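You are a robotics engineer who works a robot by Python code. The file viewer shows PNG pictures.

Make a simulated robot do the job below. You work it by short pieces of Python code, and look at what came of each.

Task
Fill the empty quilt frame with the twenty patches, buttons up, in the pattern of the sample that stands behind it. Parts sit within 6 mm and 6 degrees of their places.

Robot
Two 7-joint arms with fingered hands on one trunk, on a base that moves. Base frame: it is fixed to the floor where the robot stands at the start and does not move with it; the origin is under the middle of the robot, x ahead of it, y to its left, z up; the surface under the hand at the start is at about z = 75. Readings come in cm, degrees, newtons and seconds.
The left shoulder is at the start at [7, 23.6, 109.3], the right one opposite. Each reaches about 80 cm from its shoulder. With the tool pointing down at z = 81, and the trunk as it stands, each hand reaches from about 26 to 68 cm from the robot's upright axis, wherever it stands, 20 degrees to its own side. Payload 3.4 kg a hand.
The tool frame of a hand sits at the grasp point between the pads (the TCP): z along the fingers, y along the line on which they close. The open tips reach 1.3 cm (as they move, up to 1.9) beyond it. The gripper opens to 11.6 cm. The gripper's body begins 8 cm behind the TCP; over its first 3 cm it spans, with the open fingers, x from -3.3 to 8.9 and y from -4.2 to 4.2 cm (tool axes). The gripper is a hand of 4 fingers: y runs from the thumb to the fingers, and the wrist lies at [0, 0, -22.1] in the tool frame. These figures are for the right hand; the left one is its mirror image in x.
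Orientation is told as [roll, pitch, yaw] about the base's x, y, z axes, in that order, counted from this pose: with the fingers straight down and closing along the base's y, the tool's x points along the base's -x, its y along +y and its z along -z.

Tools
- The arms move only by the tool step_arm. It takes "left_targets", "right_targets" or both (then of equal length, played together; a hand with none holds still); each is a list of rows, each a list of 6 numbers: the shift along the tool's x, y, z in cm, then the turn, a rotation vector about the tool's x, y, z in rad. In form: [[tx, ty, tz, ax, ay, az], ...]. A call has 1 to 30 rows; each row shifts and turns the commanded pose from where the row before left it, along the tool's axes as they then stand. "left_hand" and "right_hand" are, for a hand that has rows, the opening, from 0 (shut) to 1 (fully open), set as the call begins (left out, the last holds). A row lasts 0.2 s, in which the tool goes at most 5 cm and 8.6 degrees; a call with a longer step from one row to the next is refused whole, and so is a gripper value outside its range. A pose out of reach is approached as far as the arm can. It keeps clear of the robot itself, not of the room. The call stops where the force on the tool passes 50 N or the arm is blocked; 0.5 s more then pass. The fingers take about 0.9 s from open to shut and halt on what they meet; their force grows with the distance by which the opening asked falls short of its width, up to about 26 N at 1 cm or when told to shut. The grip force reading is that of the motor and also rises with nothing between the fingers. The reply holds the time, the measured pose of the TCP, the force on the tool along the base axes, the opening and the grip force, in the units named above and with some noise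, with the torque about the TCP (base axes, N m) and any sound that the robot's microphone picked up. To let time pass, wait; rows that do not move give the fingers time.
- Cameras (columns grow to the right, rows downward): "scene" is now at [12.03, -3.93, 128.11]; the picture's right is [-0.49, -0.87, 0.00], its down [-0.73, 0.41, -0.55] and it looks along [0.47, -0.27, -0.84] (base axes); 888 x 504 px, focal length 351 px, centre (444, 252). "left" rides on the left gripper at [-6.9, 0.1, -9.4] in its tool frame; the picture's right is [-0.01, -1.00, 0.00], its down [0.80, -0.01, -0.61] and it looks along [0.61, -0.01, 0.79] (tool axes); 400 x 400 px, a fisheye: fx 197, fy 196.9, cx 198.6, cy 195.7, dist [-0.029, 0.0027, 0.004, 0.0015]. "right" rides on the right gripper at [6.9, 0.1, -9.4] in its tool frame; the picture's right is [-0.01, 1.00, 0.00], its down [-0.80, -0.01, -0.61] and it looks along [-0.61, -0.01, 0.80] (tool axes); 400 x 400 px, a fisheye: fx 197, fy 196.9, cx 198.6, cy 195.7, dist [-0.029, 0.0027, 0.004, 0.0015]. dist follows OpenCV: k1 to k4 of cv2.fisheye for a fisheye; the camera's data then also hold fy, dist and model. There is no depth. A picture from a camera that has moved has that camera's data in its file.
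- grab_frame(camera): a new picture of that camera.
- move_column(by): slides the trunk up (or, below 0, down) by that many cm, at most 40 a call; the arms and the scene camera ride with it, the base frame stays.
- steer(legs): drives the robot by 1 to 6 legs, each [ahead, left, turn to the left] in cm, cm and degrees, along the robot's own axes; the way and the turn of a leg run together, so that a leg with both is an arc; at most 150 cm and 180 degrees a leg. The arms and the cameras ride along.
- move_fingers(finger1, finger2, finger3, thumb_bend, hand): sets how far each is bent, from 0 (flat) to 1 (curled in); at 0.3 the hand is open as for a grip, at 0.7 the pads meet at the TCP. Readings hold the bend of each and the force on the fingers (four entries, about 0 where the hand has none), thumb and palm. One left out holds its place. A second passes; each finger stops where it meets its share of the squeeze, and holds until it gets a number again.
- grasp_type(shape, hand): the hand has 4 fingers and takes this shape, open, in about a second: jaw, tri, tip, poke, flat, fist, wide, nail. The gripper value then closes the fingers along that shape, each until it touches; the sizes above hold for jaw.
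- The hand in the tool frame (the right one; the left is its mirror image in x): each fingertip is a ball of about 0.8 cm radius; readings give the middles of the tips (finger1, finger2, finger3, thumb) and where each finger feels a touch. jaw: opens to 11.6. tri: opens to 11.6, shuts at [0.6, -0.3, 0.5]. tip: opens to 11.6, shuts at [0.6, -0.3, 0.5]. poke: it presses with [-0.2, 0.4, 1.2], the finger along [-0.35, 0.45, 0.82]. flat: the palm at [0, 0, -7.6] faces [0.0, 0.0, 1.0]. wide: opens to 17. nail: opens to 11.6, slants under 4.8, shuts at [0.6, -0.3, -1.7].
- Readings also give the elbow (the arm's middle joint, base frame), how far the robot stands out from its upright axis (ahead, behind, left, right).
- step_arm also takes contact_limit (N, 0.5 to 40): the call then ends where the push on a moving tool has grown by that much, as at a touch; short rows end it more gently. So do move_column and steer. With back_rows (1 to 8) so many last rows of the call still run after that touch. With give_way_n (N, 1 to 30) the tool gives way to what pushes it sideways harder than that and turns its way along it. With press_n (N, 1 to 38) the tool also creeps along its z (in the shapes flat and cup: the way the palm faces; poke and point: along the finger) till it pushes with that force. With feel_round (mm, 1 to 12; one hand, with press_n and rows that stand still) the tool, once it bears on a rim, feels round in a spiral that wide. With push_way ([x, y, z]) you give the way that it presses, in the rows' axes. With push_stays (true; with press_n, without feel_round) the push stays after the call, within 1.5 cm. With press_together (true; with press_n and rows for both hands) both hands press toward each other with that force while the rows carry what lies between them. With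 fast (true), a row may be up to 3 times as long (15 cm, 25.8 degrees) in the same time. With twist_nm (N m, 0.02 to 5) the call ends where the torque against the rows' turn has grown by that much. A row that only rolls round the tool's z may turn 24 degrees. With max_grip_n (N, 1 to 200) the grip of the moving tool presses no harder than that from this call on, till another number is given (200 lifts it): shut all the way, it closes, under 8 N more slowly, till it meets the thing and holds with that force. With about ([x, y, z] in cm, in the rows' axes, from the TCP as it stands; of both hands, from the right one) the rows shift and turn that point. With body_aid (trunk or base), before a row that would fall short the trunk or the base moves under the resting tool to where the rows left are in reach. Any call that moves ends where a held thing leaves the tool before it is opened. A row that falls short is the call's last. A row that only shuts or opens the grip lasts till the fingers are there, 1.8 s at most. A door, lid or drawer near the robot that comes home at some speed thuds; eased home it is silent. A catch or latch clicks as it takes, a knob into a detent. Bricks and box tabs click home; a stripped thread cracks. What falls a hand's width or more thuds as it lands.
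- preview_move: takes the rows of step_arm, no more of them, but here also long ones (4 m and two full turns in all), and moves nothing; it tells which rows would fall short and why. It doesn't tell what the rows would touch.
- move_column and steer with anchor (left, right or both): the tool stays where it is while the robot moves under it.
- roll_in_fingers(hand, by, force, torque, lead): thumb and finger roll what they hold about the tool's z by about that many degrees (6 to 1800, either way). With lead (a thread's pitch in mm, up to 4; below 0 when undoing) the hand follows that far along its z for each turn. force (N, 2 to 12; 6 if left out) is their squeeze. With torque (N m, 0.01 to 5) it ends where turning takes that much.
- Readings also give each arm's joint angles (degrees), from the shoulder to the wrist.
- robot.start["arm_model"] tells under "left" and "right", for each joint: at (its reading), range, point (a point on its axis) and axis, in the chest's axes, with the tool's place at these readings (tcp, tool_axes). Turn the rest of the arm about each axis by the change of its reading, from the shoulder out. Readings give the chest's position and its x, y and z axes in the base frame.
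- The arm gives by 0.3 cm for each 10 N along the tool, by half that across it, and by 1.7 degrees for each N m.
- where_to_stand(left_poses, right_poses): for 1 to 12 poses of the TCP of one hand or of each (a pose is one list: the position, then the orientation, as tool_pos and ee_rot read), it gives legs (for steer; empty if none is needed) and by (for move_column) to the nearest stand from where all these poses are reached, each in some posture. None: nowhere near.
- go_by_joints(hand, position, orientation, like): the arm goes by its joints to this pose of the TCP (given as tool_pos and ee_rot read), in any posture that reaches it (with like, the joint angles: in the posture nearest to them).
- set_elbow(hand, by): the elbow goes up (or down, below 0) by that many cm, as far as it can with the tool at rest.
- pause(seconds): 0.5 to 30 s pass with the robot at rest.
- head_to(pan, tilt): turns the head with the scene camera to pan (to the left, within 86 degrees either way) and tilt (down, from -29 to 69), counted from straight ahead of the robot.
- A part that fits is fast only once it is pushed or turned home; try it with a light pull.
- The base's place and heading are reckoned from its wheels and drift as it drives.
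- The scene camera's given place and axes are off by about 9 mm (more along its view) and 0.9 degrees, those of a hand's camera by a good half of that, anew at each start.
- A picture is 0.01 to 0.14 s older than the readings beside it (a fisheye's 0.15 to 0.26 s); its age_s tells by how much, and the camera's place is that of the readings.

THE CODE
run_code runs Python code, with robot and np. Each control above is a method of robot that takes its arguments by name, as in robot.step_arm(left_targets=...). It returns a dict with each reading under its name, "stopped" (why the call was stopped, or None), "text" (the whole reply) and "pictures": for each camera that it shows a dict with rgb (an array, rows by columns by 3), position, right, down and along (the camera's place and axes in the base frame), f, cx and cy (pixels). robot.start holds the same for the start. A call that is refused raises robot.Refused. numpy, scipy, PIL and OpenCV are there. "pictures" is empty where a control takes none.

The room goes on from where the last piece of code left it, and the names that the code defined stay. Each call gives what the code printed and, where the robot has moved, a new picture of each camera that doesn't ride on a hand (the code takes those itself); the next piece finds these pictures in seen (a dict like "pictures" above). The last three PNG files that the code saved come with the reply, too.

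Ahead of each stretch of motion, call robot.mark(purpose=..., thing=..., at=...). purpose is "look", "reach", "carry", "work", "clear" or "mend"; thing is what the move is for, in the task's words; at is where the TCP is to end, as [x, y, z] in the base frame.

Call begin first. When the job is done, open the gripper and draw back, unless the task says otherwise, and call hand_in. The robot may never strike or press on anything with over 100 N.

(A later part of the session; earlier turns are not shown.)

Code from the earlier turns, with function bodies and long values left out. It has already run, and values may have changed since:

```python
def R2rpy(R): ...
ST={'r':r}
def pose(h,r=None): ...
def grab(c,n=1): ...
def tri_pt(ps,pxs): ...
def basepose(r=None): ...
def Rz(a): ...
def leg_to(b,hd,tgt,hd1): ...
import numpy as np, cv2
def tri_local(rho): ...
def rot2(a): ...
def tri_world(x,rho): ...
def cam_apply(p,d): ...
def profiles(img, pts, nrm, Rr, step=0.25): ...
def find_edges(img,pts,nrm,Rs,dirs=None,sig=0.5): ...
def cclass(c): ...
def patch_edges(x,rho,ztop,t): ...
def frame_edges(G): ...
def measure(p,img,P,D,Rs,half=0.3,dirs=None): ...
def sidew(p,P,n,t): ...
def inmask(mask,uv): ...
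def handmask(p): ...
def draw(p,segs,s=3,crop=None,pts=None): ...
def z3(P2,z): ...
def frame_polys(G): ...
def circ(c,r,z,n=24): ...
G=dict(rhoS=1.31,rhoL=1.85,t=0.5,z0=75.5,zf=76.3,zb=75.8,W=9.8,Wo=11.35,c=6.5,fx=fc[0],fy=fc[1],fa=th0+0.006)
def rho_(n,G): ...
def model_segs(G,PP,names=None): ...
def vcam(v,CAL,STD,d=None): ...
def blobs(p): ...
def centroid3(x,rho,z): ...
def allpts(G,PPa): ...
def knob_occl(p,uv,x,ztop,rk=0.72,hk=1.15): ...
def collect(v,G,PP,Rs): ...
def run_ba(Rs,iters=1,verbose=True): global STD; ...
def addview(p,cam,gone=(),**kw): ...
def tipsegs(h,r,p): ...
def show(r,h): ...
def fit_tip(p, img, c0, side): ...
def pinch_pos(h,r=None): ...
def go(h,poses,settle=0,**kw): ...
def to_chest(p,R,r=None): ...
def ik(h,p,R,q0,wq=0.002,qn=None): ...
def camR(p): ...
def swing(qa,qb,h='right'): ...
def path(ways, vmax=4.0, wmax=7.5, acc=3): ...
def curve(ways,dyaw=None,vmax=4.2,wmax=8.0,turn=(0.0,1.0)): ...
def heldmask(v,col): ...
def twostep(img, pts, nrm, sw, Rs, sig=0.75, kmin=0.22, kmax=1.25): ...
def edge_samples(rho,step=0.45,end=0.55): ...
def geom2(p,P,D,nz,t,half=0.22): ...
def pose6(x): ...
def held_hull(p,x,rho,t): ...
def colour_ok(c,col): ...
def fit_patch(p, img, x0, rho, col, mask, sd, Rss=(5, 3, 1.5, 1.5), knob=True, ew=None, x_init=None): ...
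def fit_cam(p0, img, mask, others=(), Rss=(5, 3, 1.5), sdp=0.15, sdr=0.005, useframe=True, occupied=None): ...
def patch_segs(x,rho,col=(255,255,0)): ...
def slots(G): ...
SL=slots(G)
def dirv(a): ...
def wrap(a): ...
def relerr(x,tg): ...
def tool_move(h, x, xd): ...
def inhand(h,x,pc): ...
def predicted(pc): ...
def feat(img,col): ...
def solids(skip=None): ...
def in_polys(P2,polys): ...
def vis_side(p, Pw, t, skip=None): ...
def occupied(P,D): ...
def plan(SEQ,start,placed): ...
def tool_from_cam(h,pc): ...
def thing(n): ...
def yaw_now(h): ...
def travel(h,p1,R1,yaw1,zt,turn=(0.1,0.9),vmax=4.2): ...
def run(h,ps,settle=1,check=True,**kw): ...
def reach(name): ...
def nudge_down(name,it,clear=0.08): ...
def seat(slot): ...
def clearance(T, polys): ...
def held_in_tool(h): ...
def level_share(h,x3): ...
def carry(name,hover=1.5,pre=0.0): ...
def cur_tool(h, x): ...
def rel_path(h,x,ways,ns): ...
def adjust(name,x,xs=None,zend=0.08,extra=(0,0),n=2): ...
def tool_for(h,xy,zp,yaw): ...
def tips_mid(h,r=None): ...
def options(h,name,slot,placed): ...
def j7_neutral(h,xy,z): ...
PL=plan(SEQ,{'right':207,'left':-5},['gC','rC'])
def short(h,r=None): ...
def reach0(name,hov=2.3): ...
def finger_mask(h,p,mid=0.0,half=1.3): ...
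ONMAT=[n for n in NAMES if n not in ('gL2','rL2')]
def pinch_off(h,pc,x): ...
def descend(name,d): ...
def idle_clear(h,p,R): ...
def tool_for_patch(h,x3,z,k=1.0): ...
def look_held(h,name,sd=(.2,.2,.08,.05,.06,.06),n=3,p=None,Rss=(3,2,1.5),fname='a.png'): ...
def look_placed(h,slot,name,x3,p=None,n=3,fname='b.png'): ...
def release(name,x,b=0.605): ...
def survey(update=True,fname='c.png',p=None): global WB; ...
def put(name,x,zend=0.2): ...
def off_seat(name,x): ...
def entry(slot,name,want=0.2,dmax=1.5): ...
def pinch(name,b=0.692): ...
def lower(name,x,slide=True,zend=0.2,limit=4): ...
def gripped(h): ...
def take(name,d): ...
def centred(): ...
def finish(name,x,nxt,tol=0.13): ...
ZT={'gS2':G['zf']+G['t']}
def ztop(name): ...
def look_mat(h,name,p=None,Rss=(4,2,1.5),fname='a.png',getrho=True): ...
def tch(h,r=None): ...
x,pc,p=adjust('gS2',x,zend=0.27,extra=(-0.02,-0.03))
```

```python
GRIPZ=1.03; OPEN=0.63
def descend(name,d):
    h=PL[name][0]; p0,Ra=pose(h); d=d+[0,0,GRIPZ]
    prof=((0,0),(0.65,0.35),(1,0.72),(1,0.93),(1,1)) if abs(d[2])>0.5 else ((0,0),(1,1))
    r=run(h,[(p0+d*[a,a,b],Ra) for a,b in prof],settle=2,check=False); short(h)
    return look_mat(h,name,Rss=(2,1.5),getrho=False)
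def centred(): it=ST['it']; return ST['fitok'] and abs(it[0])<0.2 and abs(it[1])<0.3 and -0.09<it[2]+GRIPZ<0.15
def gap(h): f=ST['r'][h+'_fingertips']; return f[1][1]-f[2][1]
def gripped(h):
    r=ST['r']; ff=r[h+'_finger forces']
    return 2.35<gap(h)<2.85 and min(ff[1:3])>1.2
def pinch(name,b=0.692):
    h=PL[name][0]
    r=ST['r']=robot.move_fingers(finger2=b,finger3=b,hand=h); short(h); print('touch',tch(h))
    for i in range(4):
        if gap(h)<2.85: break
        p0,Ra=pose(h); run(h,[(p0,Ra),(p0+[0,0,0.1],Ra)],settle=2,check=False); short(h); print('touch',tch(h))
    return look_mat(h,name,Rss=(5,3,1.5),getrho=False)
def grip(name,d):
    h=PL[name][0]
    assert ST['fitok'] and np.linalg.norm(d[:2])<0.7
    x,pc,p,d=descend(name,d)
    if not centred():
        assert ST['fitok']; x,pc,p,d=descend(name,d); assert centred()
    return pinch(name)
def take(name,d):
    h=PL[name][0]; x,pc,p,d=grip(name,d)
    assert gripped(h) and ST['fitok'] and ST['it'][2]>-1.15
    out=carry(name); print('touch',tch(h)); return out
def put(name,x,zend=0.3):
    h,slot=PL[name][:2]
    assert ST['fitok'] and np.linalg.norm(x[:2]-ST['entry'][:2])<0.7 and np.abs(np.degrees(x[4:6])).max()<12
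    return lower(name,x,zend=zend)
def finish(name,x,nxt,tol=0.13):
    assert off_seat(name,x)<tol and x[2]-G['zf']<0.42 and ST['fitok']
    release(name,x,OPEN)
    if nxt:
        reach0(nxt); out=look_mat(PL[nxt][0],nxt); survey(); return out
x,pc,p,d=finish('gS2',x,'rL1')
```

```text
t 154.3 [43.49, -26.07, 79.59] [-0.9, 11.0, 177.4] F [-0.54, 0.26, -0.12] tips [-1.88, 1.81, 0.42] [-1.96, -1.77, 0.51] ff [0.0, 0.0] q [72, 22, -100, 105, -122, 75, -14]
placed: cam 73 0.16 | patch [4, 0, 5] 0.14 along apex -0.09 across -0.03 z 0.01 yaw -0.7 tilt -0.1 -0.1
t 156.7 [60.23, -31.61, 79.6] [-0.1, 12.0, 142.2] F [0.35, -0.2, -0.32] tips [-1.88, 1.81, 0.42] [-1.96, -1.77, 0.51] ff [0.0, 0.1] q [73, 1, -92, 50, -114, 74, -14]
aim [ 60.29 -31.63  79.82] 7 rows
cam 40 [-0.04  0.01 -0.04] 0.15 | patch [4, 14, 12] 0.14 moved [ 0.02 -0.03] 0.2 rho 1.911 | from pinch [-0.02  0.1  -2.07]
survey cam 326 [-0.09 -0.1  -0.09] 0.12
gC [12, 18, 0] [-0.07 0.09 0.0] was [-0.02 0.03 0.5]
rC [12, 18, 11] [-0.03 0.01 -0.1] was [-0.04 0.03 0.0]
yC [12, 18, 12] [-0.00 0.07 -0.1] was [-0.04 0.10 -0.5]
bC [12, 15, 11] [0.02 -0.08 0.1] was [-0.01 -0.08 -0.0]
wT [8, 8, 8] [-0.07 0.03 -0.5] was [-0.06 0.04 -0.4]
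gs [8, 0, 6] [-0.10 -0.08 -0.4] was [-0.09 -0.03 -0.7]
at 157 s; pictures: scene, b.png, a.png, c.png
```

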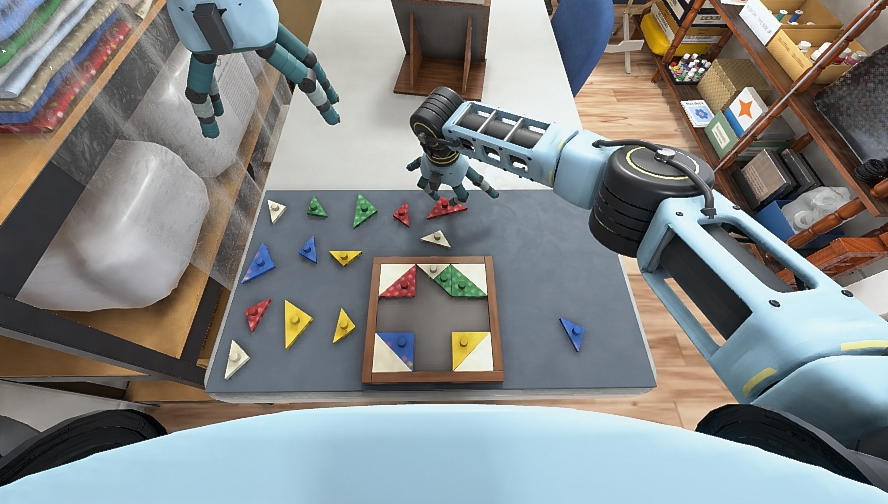

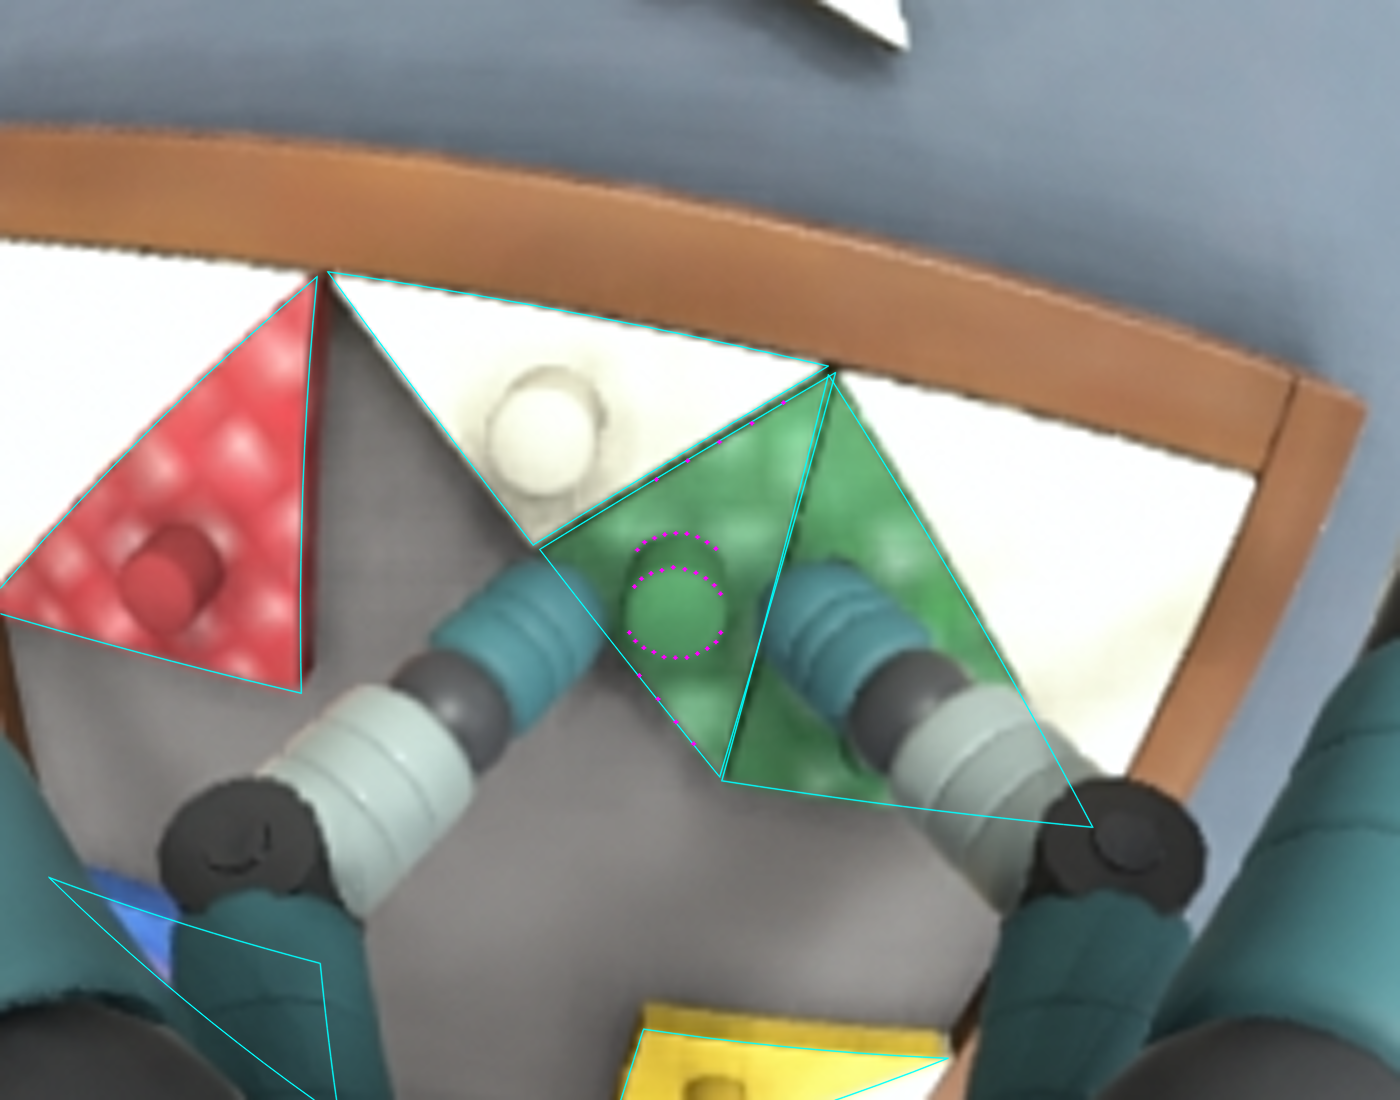

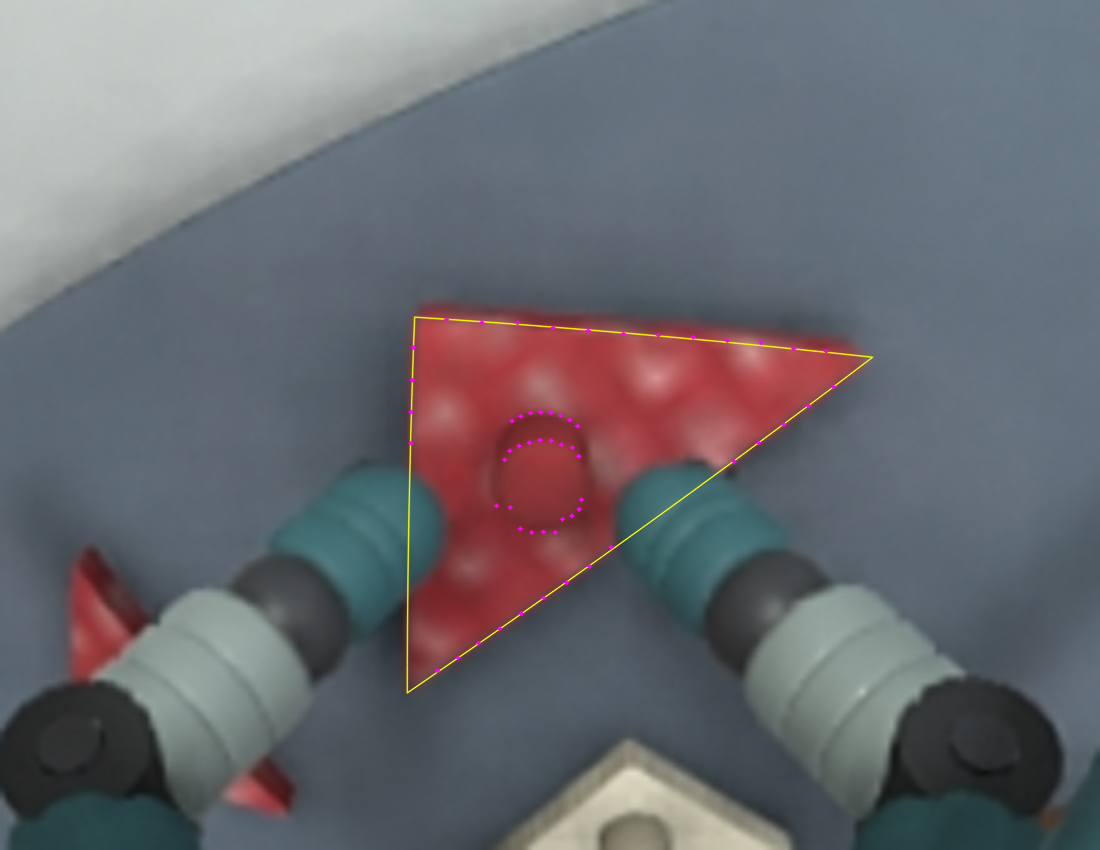

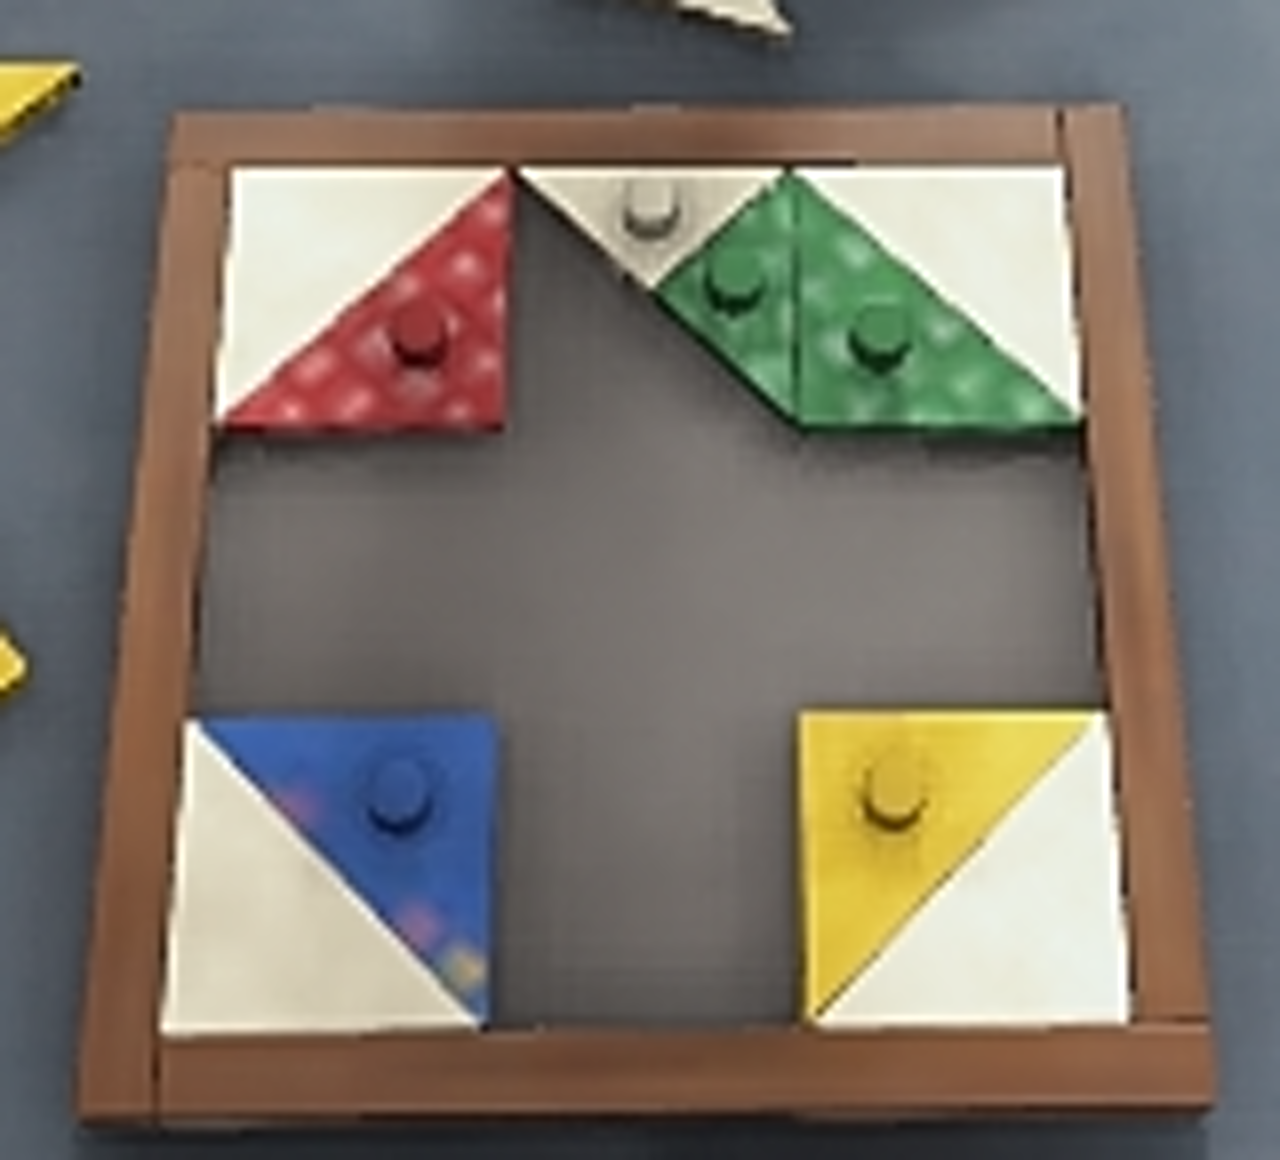

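```python
x,pc,p,d=grip('rL1',d); print(gripped('right'),gap('right'))
```

```text
t 157.9 [60.38, -31.67, 78.59] [-0.1, 12.0, 142.3] F [-0.3, 0.05, -0.3] tips [-1.88, 1.81, 0.42] [-1.96, -1.77, 0.51] ff [0.1, 0.0] q [72, 0, -92, 48, -114, 73, -14]
cam 21 [ 0.07 -0.09  0.06] 0.08 | patch [4, 13, 12] 0.14 moved [ 0.01 -0.01] -0.1 rho 1.911 | from pinch [ 0.02  0.14 -1.06]
t 159.2 [60.23, -31.53, 78.65] [0.0, 11.9, 142.3] F [-0.1, -0.3, 1.39] tips [-1.91, 1.44, 0.5] [-1.84, -1.22, 0.59] ff [4.6, 3.4] q [72, 0, -92, 47, -114, 73, -15]
touch [[-0.17, -0.27, 0.57], [-0.13, 0.63, 0.02]]
cam 22 [ 0.13 -0.16  0.03] 0.18 | patch [3, 13, 12] 0.15 moved [0.05 0.1 ] 0.2 rho 1.911 | from pinch [-0.01 -0.05 -1.12]
True 2.66
at 159 s; pictures: scene, a.png
```

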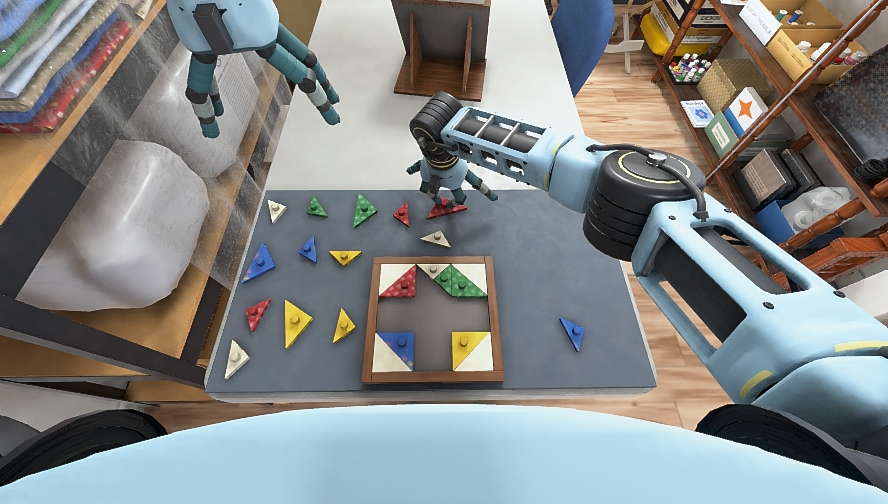

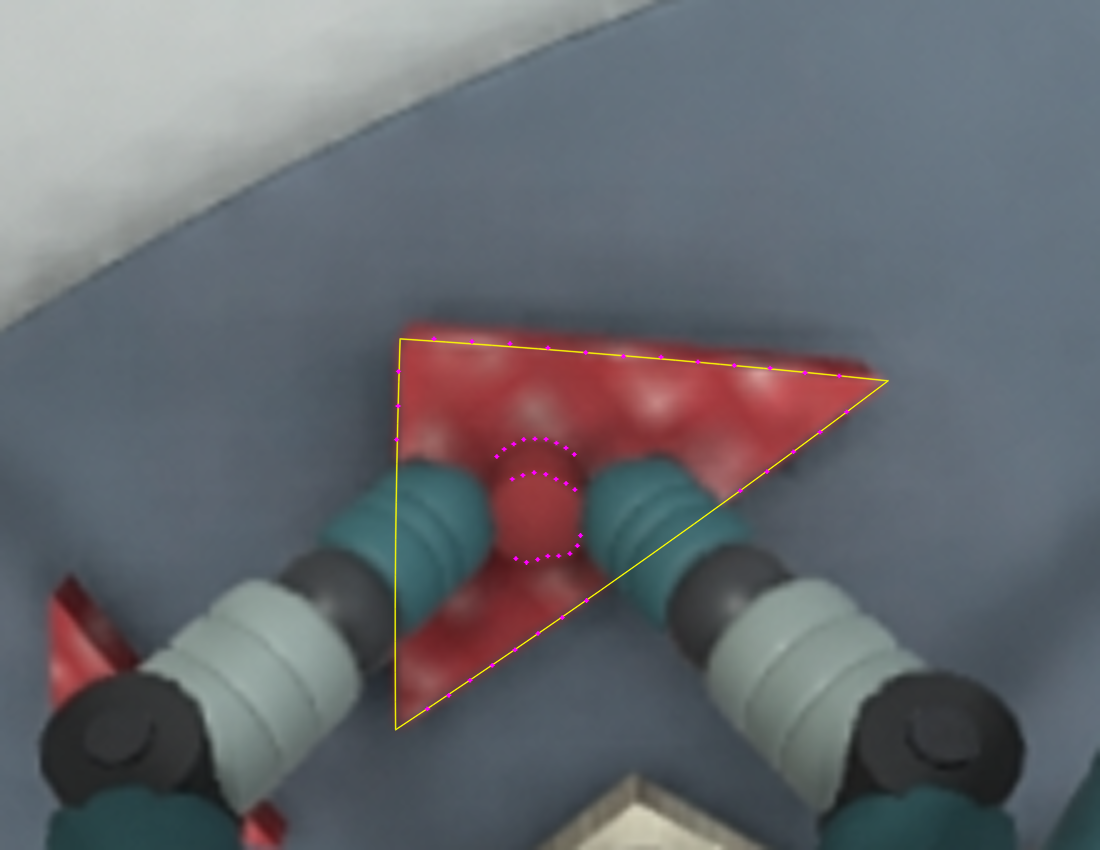

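```python
def carry(name,hover=1.5,pre=0.0):
    h,slot,y0,y1,off=PL[name]; xe,c=entry(slot,name); ST['entry']=xe
    k=level_share(h,xe); p1,R1=tool_for_patch(h,xe,G['zf']+hover,k); yy=R2rpy(R1)[2]; y1=y1+(yy-y1+180)%360-180
    ps=travel(h,p1,R1,y1,82.6)
    ps=[ps[0],(ps[0][0]+[0,0,0.12],ps[0][1]),(ps[0][0]+[0,0,0.4],ps[0][1])]+[q for i,q in enumerate(ps[1:]) if i>0 or q[0][2]>ps[0][0][2]+0.6]
    robot.mark(purpose='carry',thing=thing(name),at=[float(q) for q in p1-[0,0,hover]])
    if name in ONMAT: ONMAT.remove(name)
    r=run(h,ps,settle=2); short(h); print('aim',p1.round(2),len(ps)-1,'rows; entry offset',(xe-SL[slot])[:2].round(2),'clear',round(c,2),'level',k)
    if r['stopped']: ST['yaw_'+h]=yaw_now(h); raise RuntimeError('stopped')
    ST['yaw_'+h]=y1
    x,pc,p=look_held(h,name,sd=(.25,.25,.1,.05,.1,.1),Rss=(5,3,2,1.5)); print(relerr(x,SL[slot]),'in tool',held_in_tool(h)[0].round(2))
    return x,pc,p
x,pc,p=carry('rL1'); print(tch('right'))
```

```text
t 163.6 [41.18, -20.56, 80.85] [0.2, 12.1, -99.3] F [0.03, 0.32, -0.46] tips [-1.9, 1.5, 0.73] [-1.9, -1.1, 0.5] ff [3.0, 3.1] q [75, 20, -100, 102, -106, 67, -100]
aim [ 41.21 -20.53  80.93] 19 rows; entry offset [-0.38 -0.06] clear 0.21 level 1
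cam 130 [ 0.32  0.14 -0.11] [-0.07 -0.45  0.9 ] 0.12 | patch [3, 13, 10] 0.19 sd [0.02 0.03 0.06] [0.7 1.2 0.8] slip [0.06 0.   0.05] [ 1.5  3.5 -6.5]
along apex 0.11 across 0.14 z 1.59 yaw 0.5 tilt 3.5 -6.3 in tool [-2.08  0.12  1.55]
[[0.12, -0.52, -0.17], [0.09, 0.6, 0.1]]
at 164 s; pictures: scene, a.png
```

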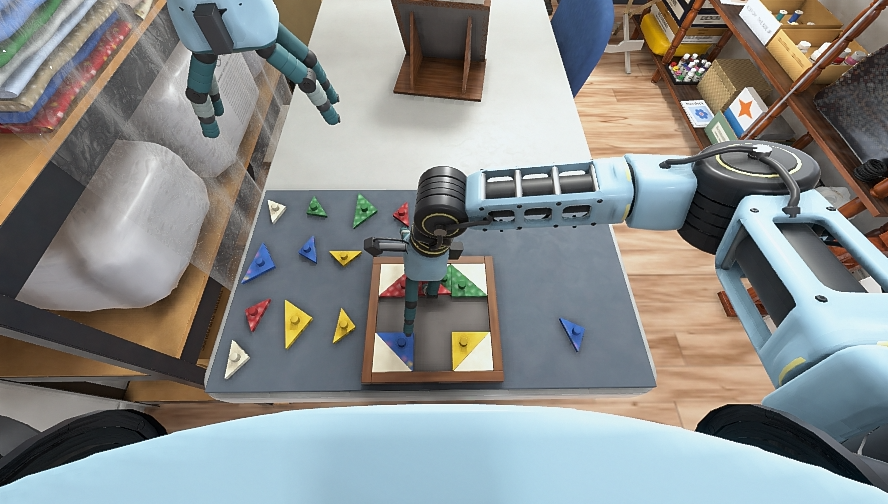

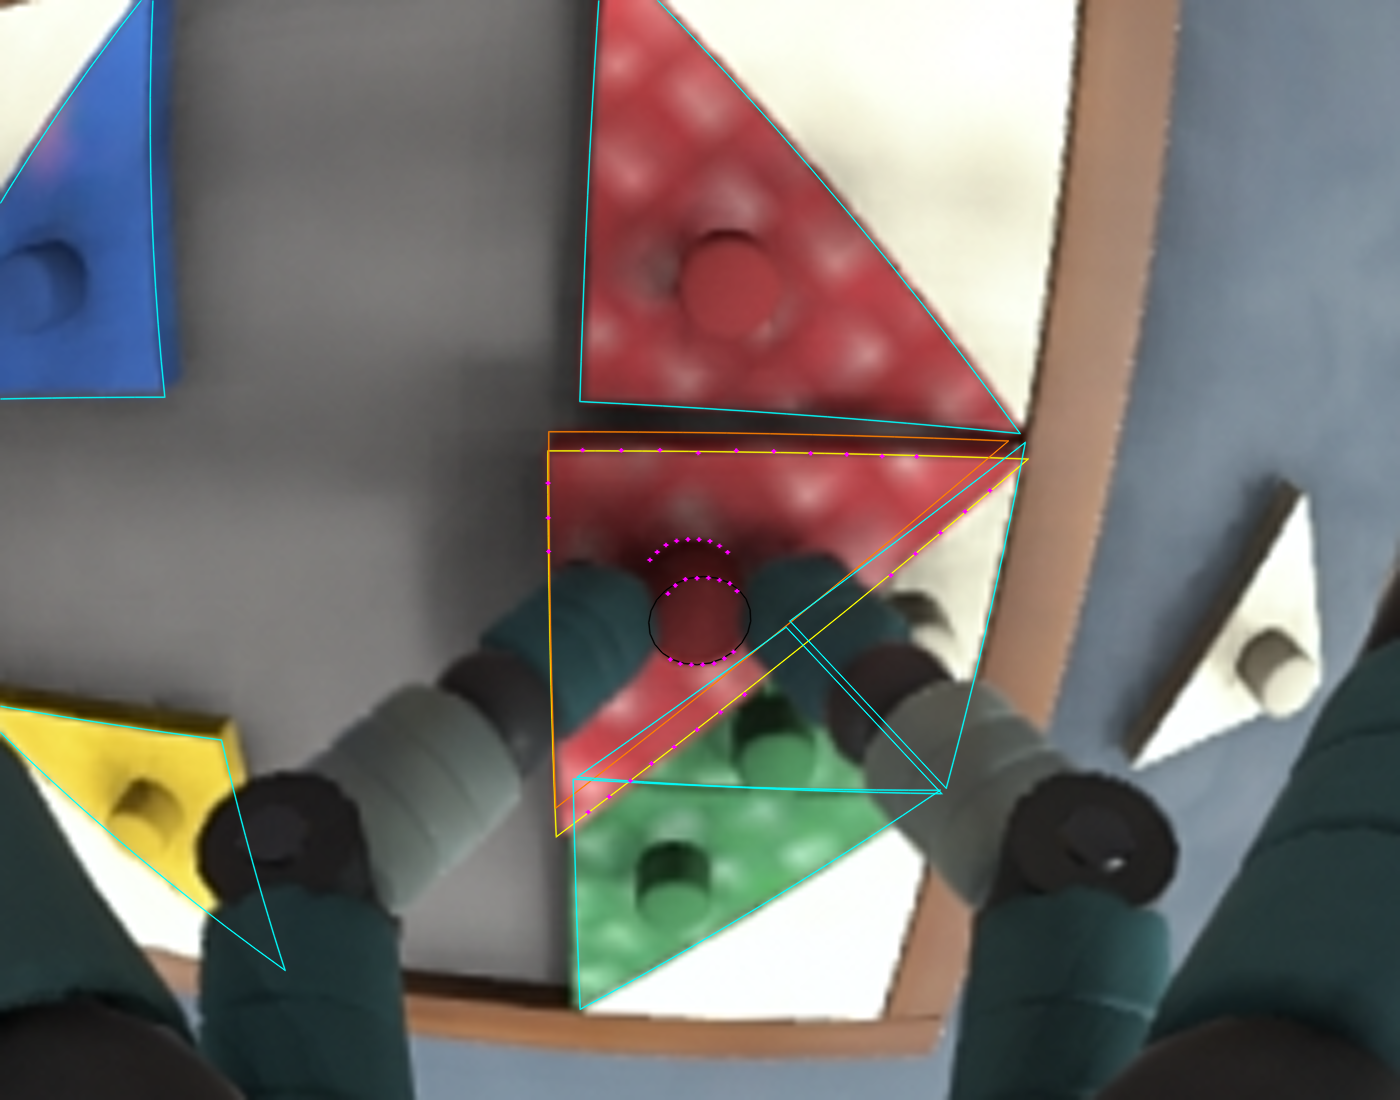

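```python
print('level',level_share('right',ST['entry']),idle_clear('right',*tool_for_patch('right',seat('rE'),G['zf'],1)))
x,pc,p=put('rL1',x); print(tch('right'))
```

```text
level 1 0.3766888560512175
t 165.5 [41.11, -20.54, 79.42] [6.8, 9.7, -98.2] F [-1.06, -0.69, 0.25] tips [-1.9, 1.5, 0.73] [-1.95, -1.02, 0.49] ff [3.0, 4.2] q [75, 18, -104, 105, -115, 66, -93]
cam 108 [ 0.04 -0.01  0.17] [-0.05  0.01 -0.04] 0.15 | patch [3, 13, 0] 0.13 sd [0.02 0.04 0.06] [1.1 1.6 0.7] slip [0.01 0.03 0.04] [ 0.2 -2.3  0.1]
along apex 0.09 across 0.03 z 0.11 yaw 1.6 tilt -2.1 -0.2 | from seat: along apex 0.11 across 0.18 z 0.11 yaw 1.6 tilt -2.1 -0.2 level 1 off 0.26
[[0.01, -0.54, -0.18], [-0.08, 0.45, 0.26]]
at 166 s; pictures: scene, a.png
```

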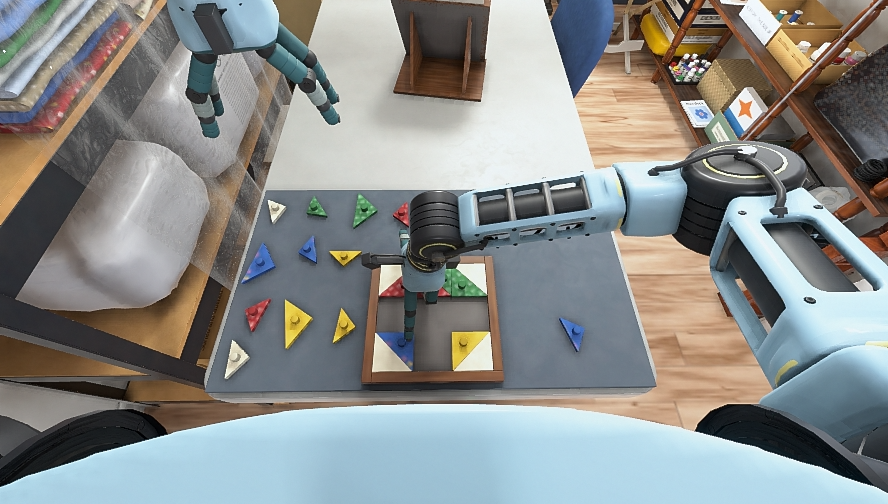

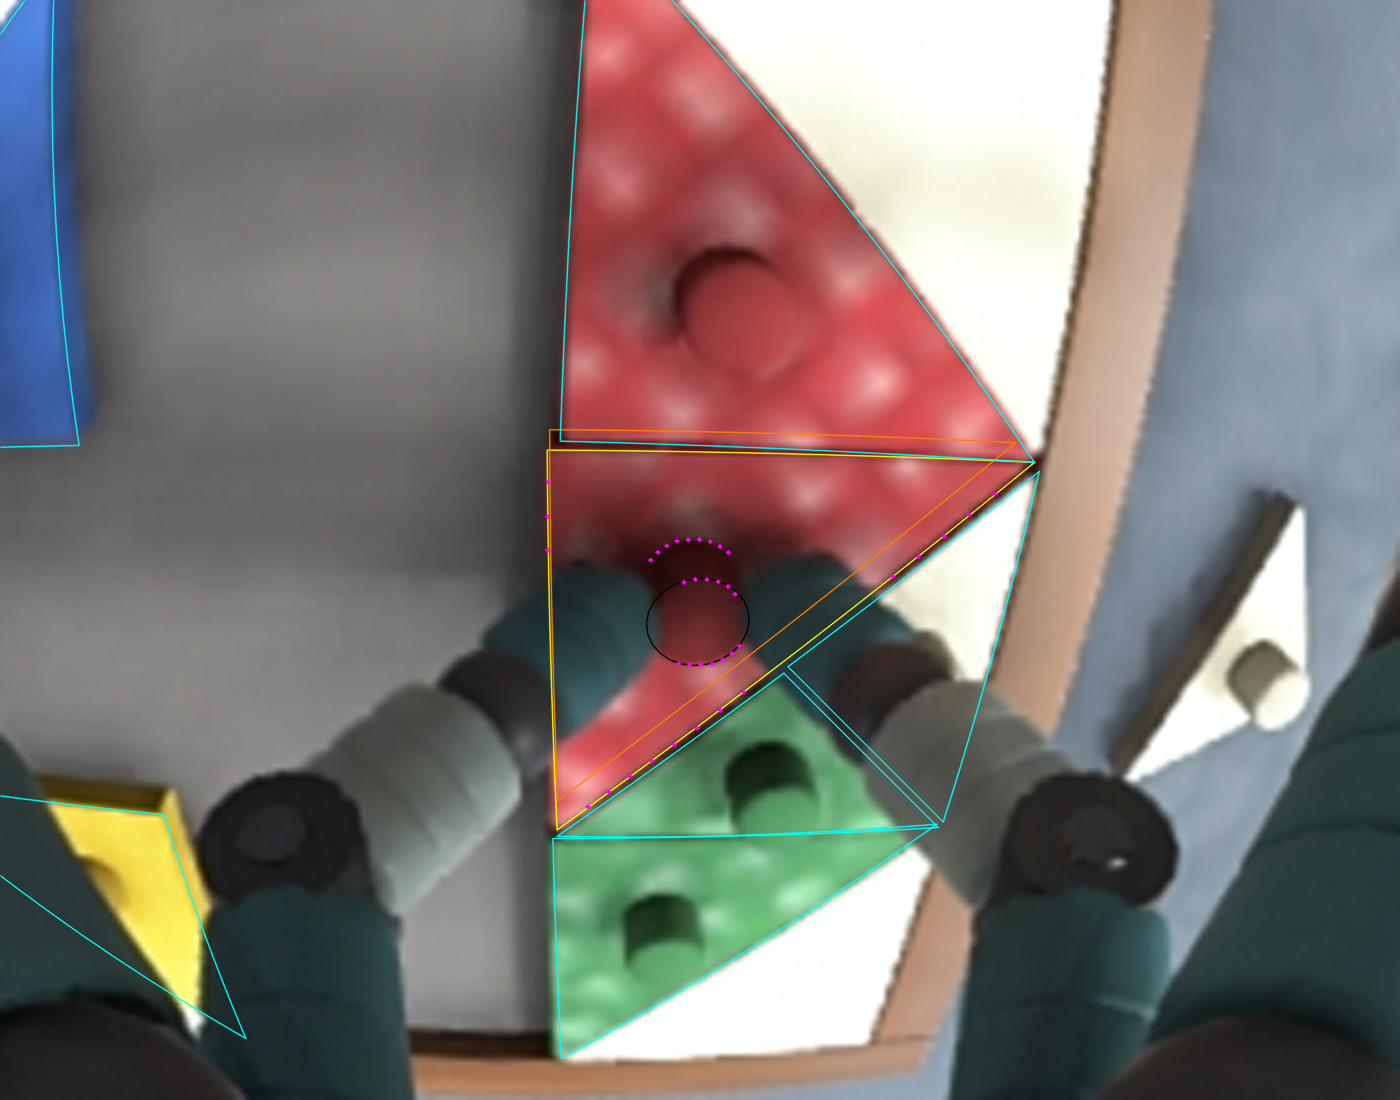

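```python
x,pc,p=adjust('rL1',x,zend=0.22); print(tch('right'),off_seat('rL1',x))
```

```text
t 166.8 [41.43, -20.47, 79.5] [6.9, 9.5, -99.6] F [-2.04, -0.25, 0.23] tips [-1.97, 1.41, 0.75] [-2.01, -1.25, 0.6] ff [1.6, 4.0] q [75, 18, -104, 104, -116, 67, -92]
cam 111 [ 0.04 -0.09  0.15] [ 0.02 -0.08  0.01] 0.15 | patch [3, 13, 0] 0.12 sd [0.02 0.04 0.06] [1.1 1.7 0.7] slip [-0.15  0.06 -0.04] [ 0.3  0.9 -1.6]
along apex 0.03 across -0.14 z 0.18 yaw 0.4 tilt -1.3 -1.6 | from seat: along apex 0.06 across 0.02 z 0.18 yaw 0.4 tilt -1.3 -1.6
[[0.14, -0.68, -0.13], [-0.03, 0.64, 0.22]] 0.06762703925574981
at 167 s; pictures: scene, a.png
```

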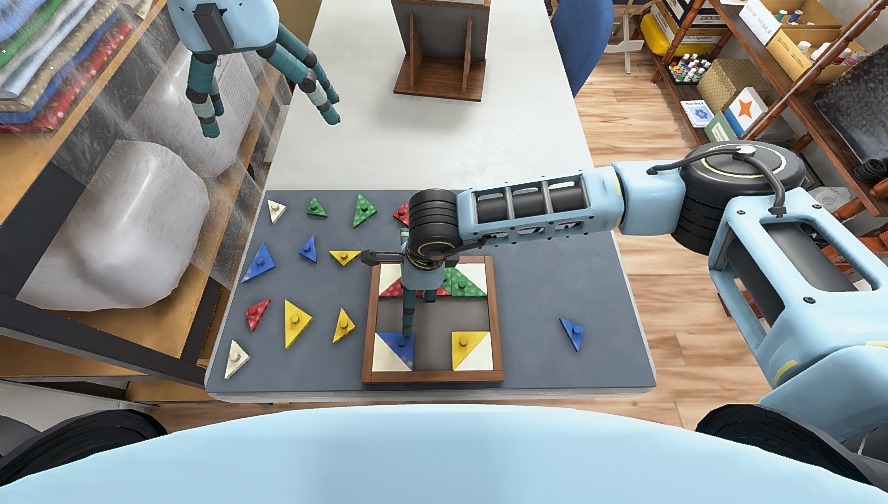

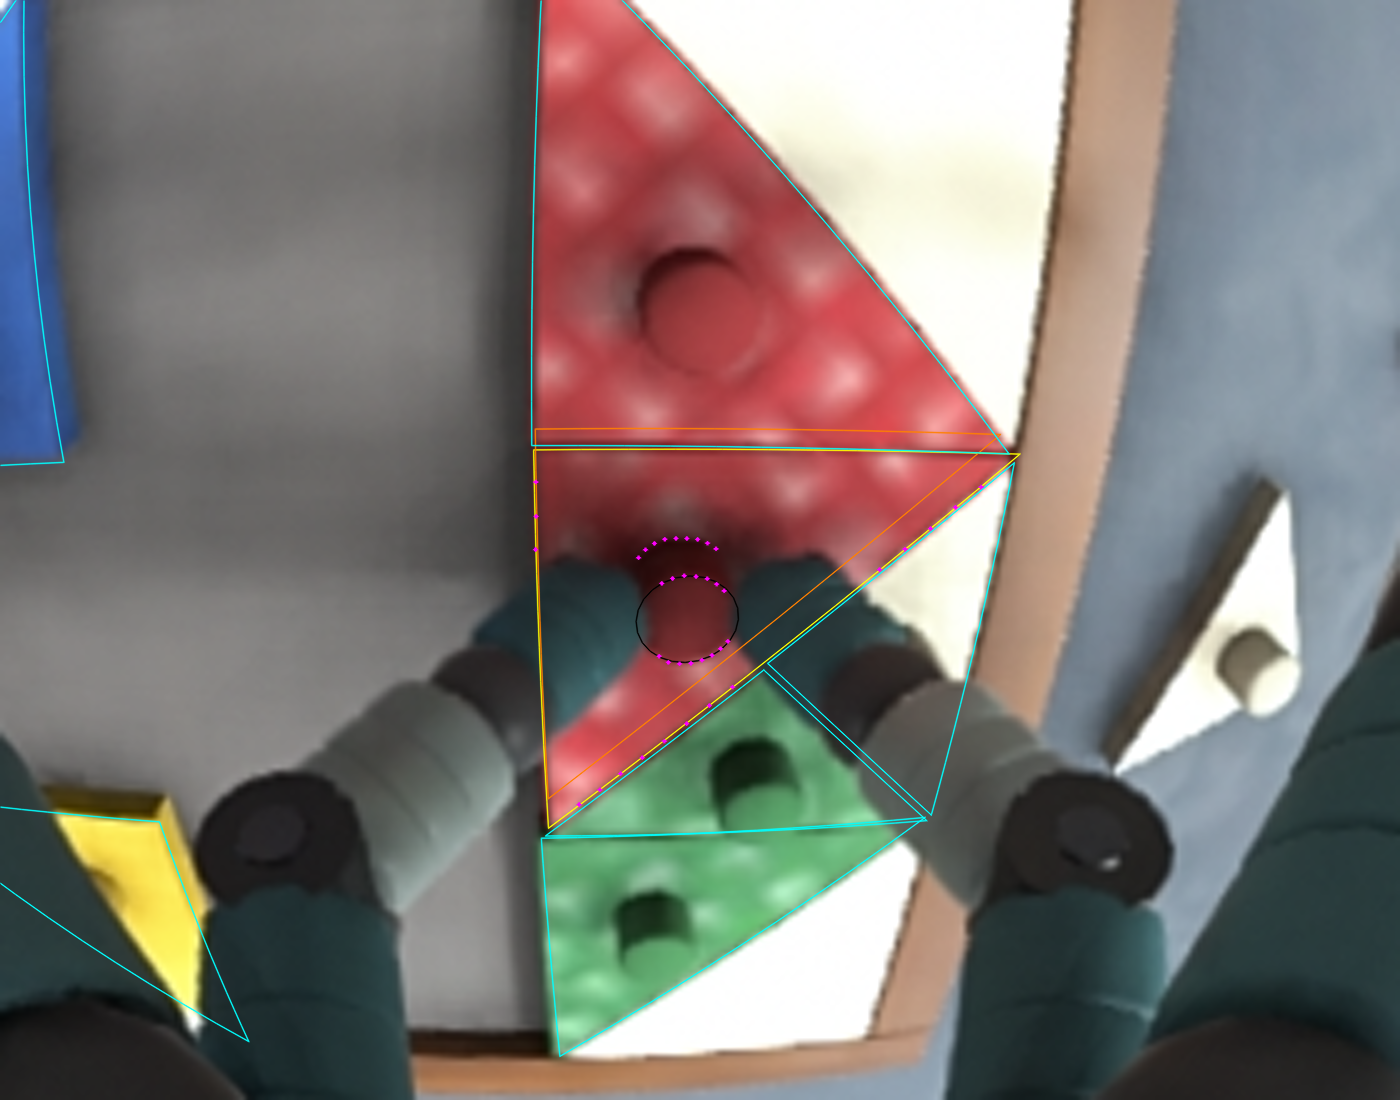

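```python
x,pc,p,d=finish('rL1',x,'wS2')
```

```text
t 168.3 [41.39, -20.51, 79.55] [6.9, 9.4, -99.6] F [-0.32, -0.23, 0.88] tips [-1.96, 1.78, 0.7] [-1.94, -1.7, 0.64] ff [0.0, 2.8] q [75, 18, -104, 104, -115, 67, -92]
placed: cam 110 0.16 | patch [4, 13, 0] 0.2 along apex -0.05 across 0.04 z 0.03 yaw -1.1 tilt -0.4 0.6
t 170.5 [53.32, -26.37, 80.02] [-0.2, 12.0, -152.9] F [0.58, -0.15, -0.51] tips [-1.88, 1.82, 0.42] [-1.82, -1.81, 0.5] ff [0.0, 0.0] q [73, 15, -94, 80, -110, 68, -63]
aim [ 53.13 -26.28  79.82] 8 rows
cam 77 [-0.04 -0.02 -0.1 ] 0.12 | patch [8, 9, 6] 0.13 moved [-0.    0.02] 0.1 rho 1.351 | from pinch [ 0.27 -0.   -2.53]
survey cam 298 [-0.1  -0.1  -0.09] 0.12
gC [12, 18, 1] [-0.07 0.08 0.1] was [-0.02 0.03 0.5]
rC [0, 18, 12] [-0.01 0.03 0.1] was [-0.03 0.01 -0.1]
yC [12, 18, 12] [-0.00 0.07 -0.2] was [-0.00 0.07 -0.1]
bC [12, 15, 11] [0.02 -0.07 0.1] was [0.02 -0.08 0.1]
wT [8, 8, 8] [-0.06 0.03 -0.5] was [-0.07 0.03 -0.5]
gs [8, 0, 6] [-0.22 -0.19 -0.4] was [-0.09 -0.03 -0.7]
rE [11, 18, 0] [0.01 -0.14 -0.1] was [-0.05 0.04 -1.1]
at 171 s; pictures: scene, b.png, a.png, c.png
```

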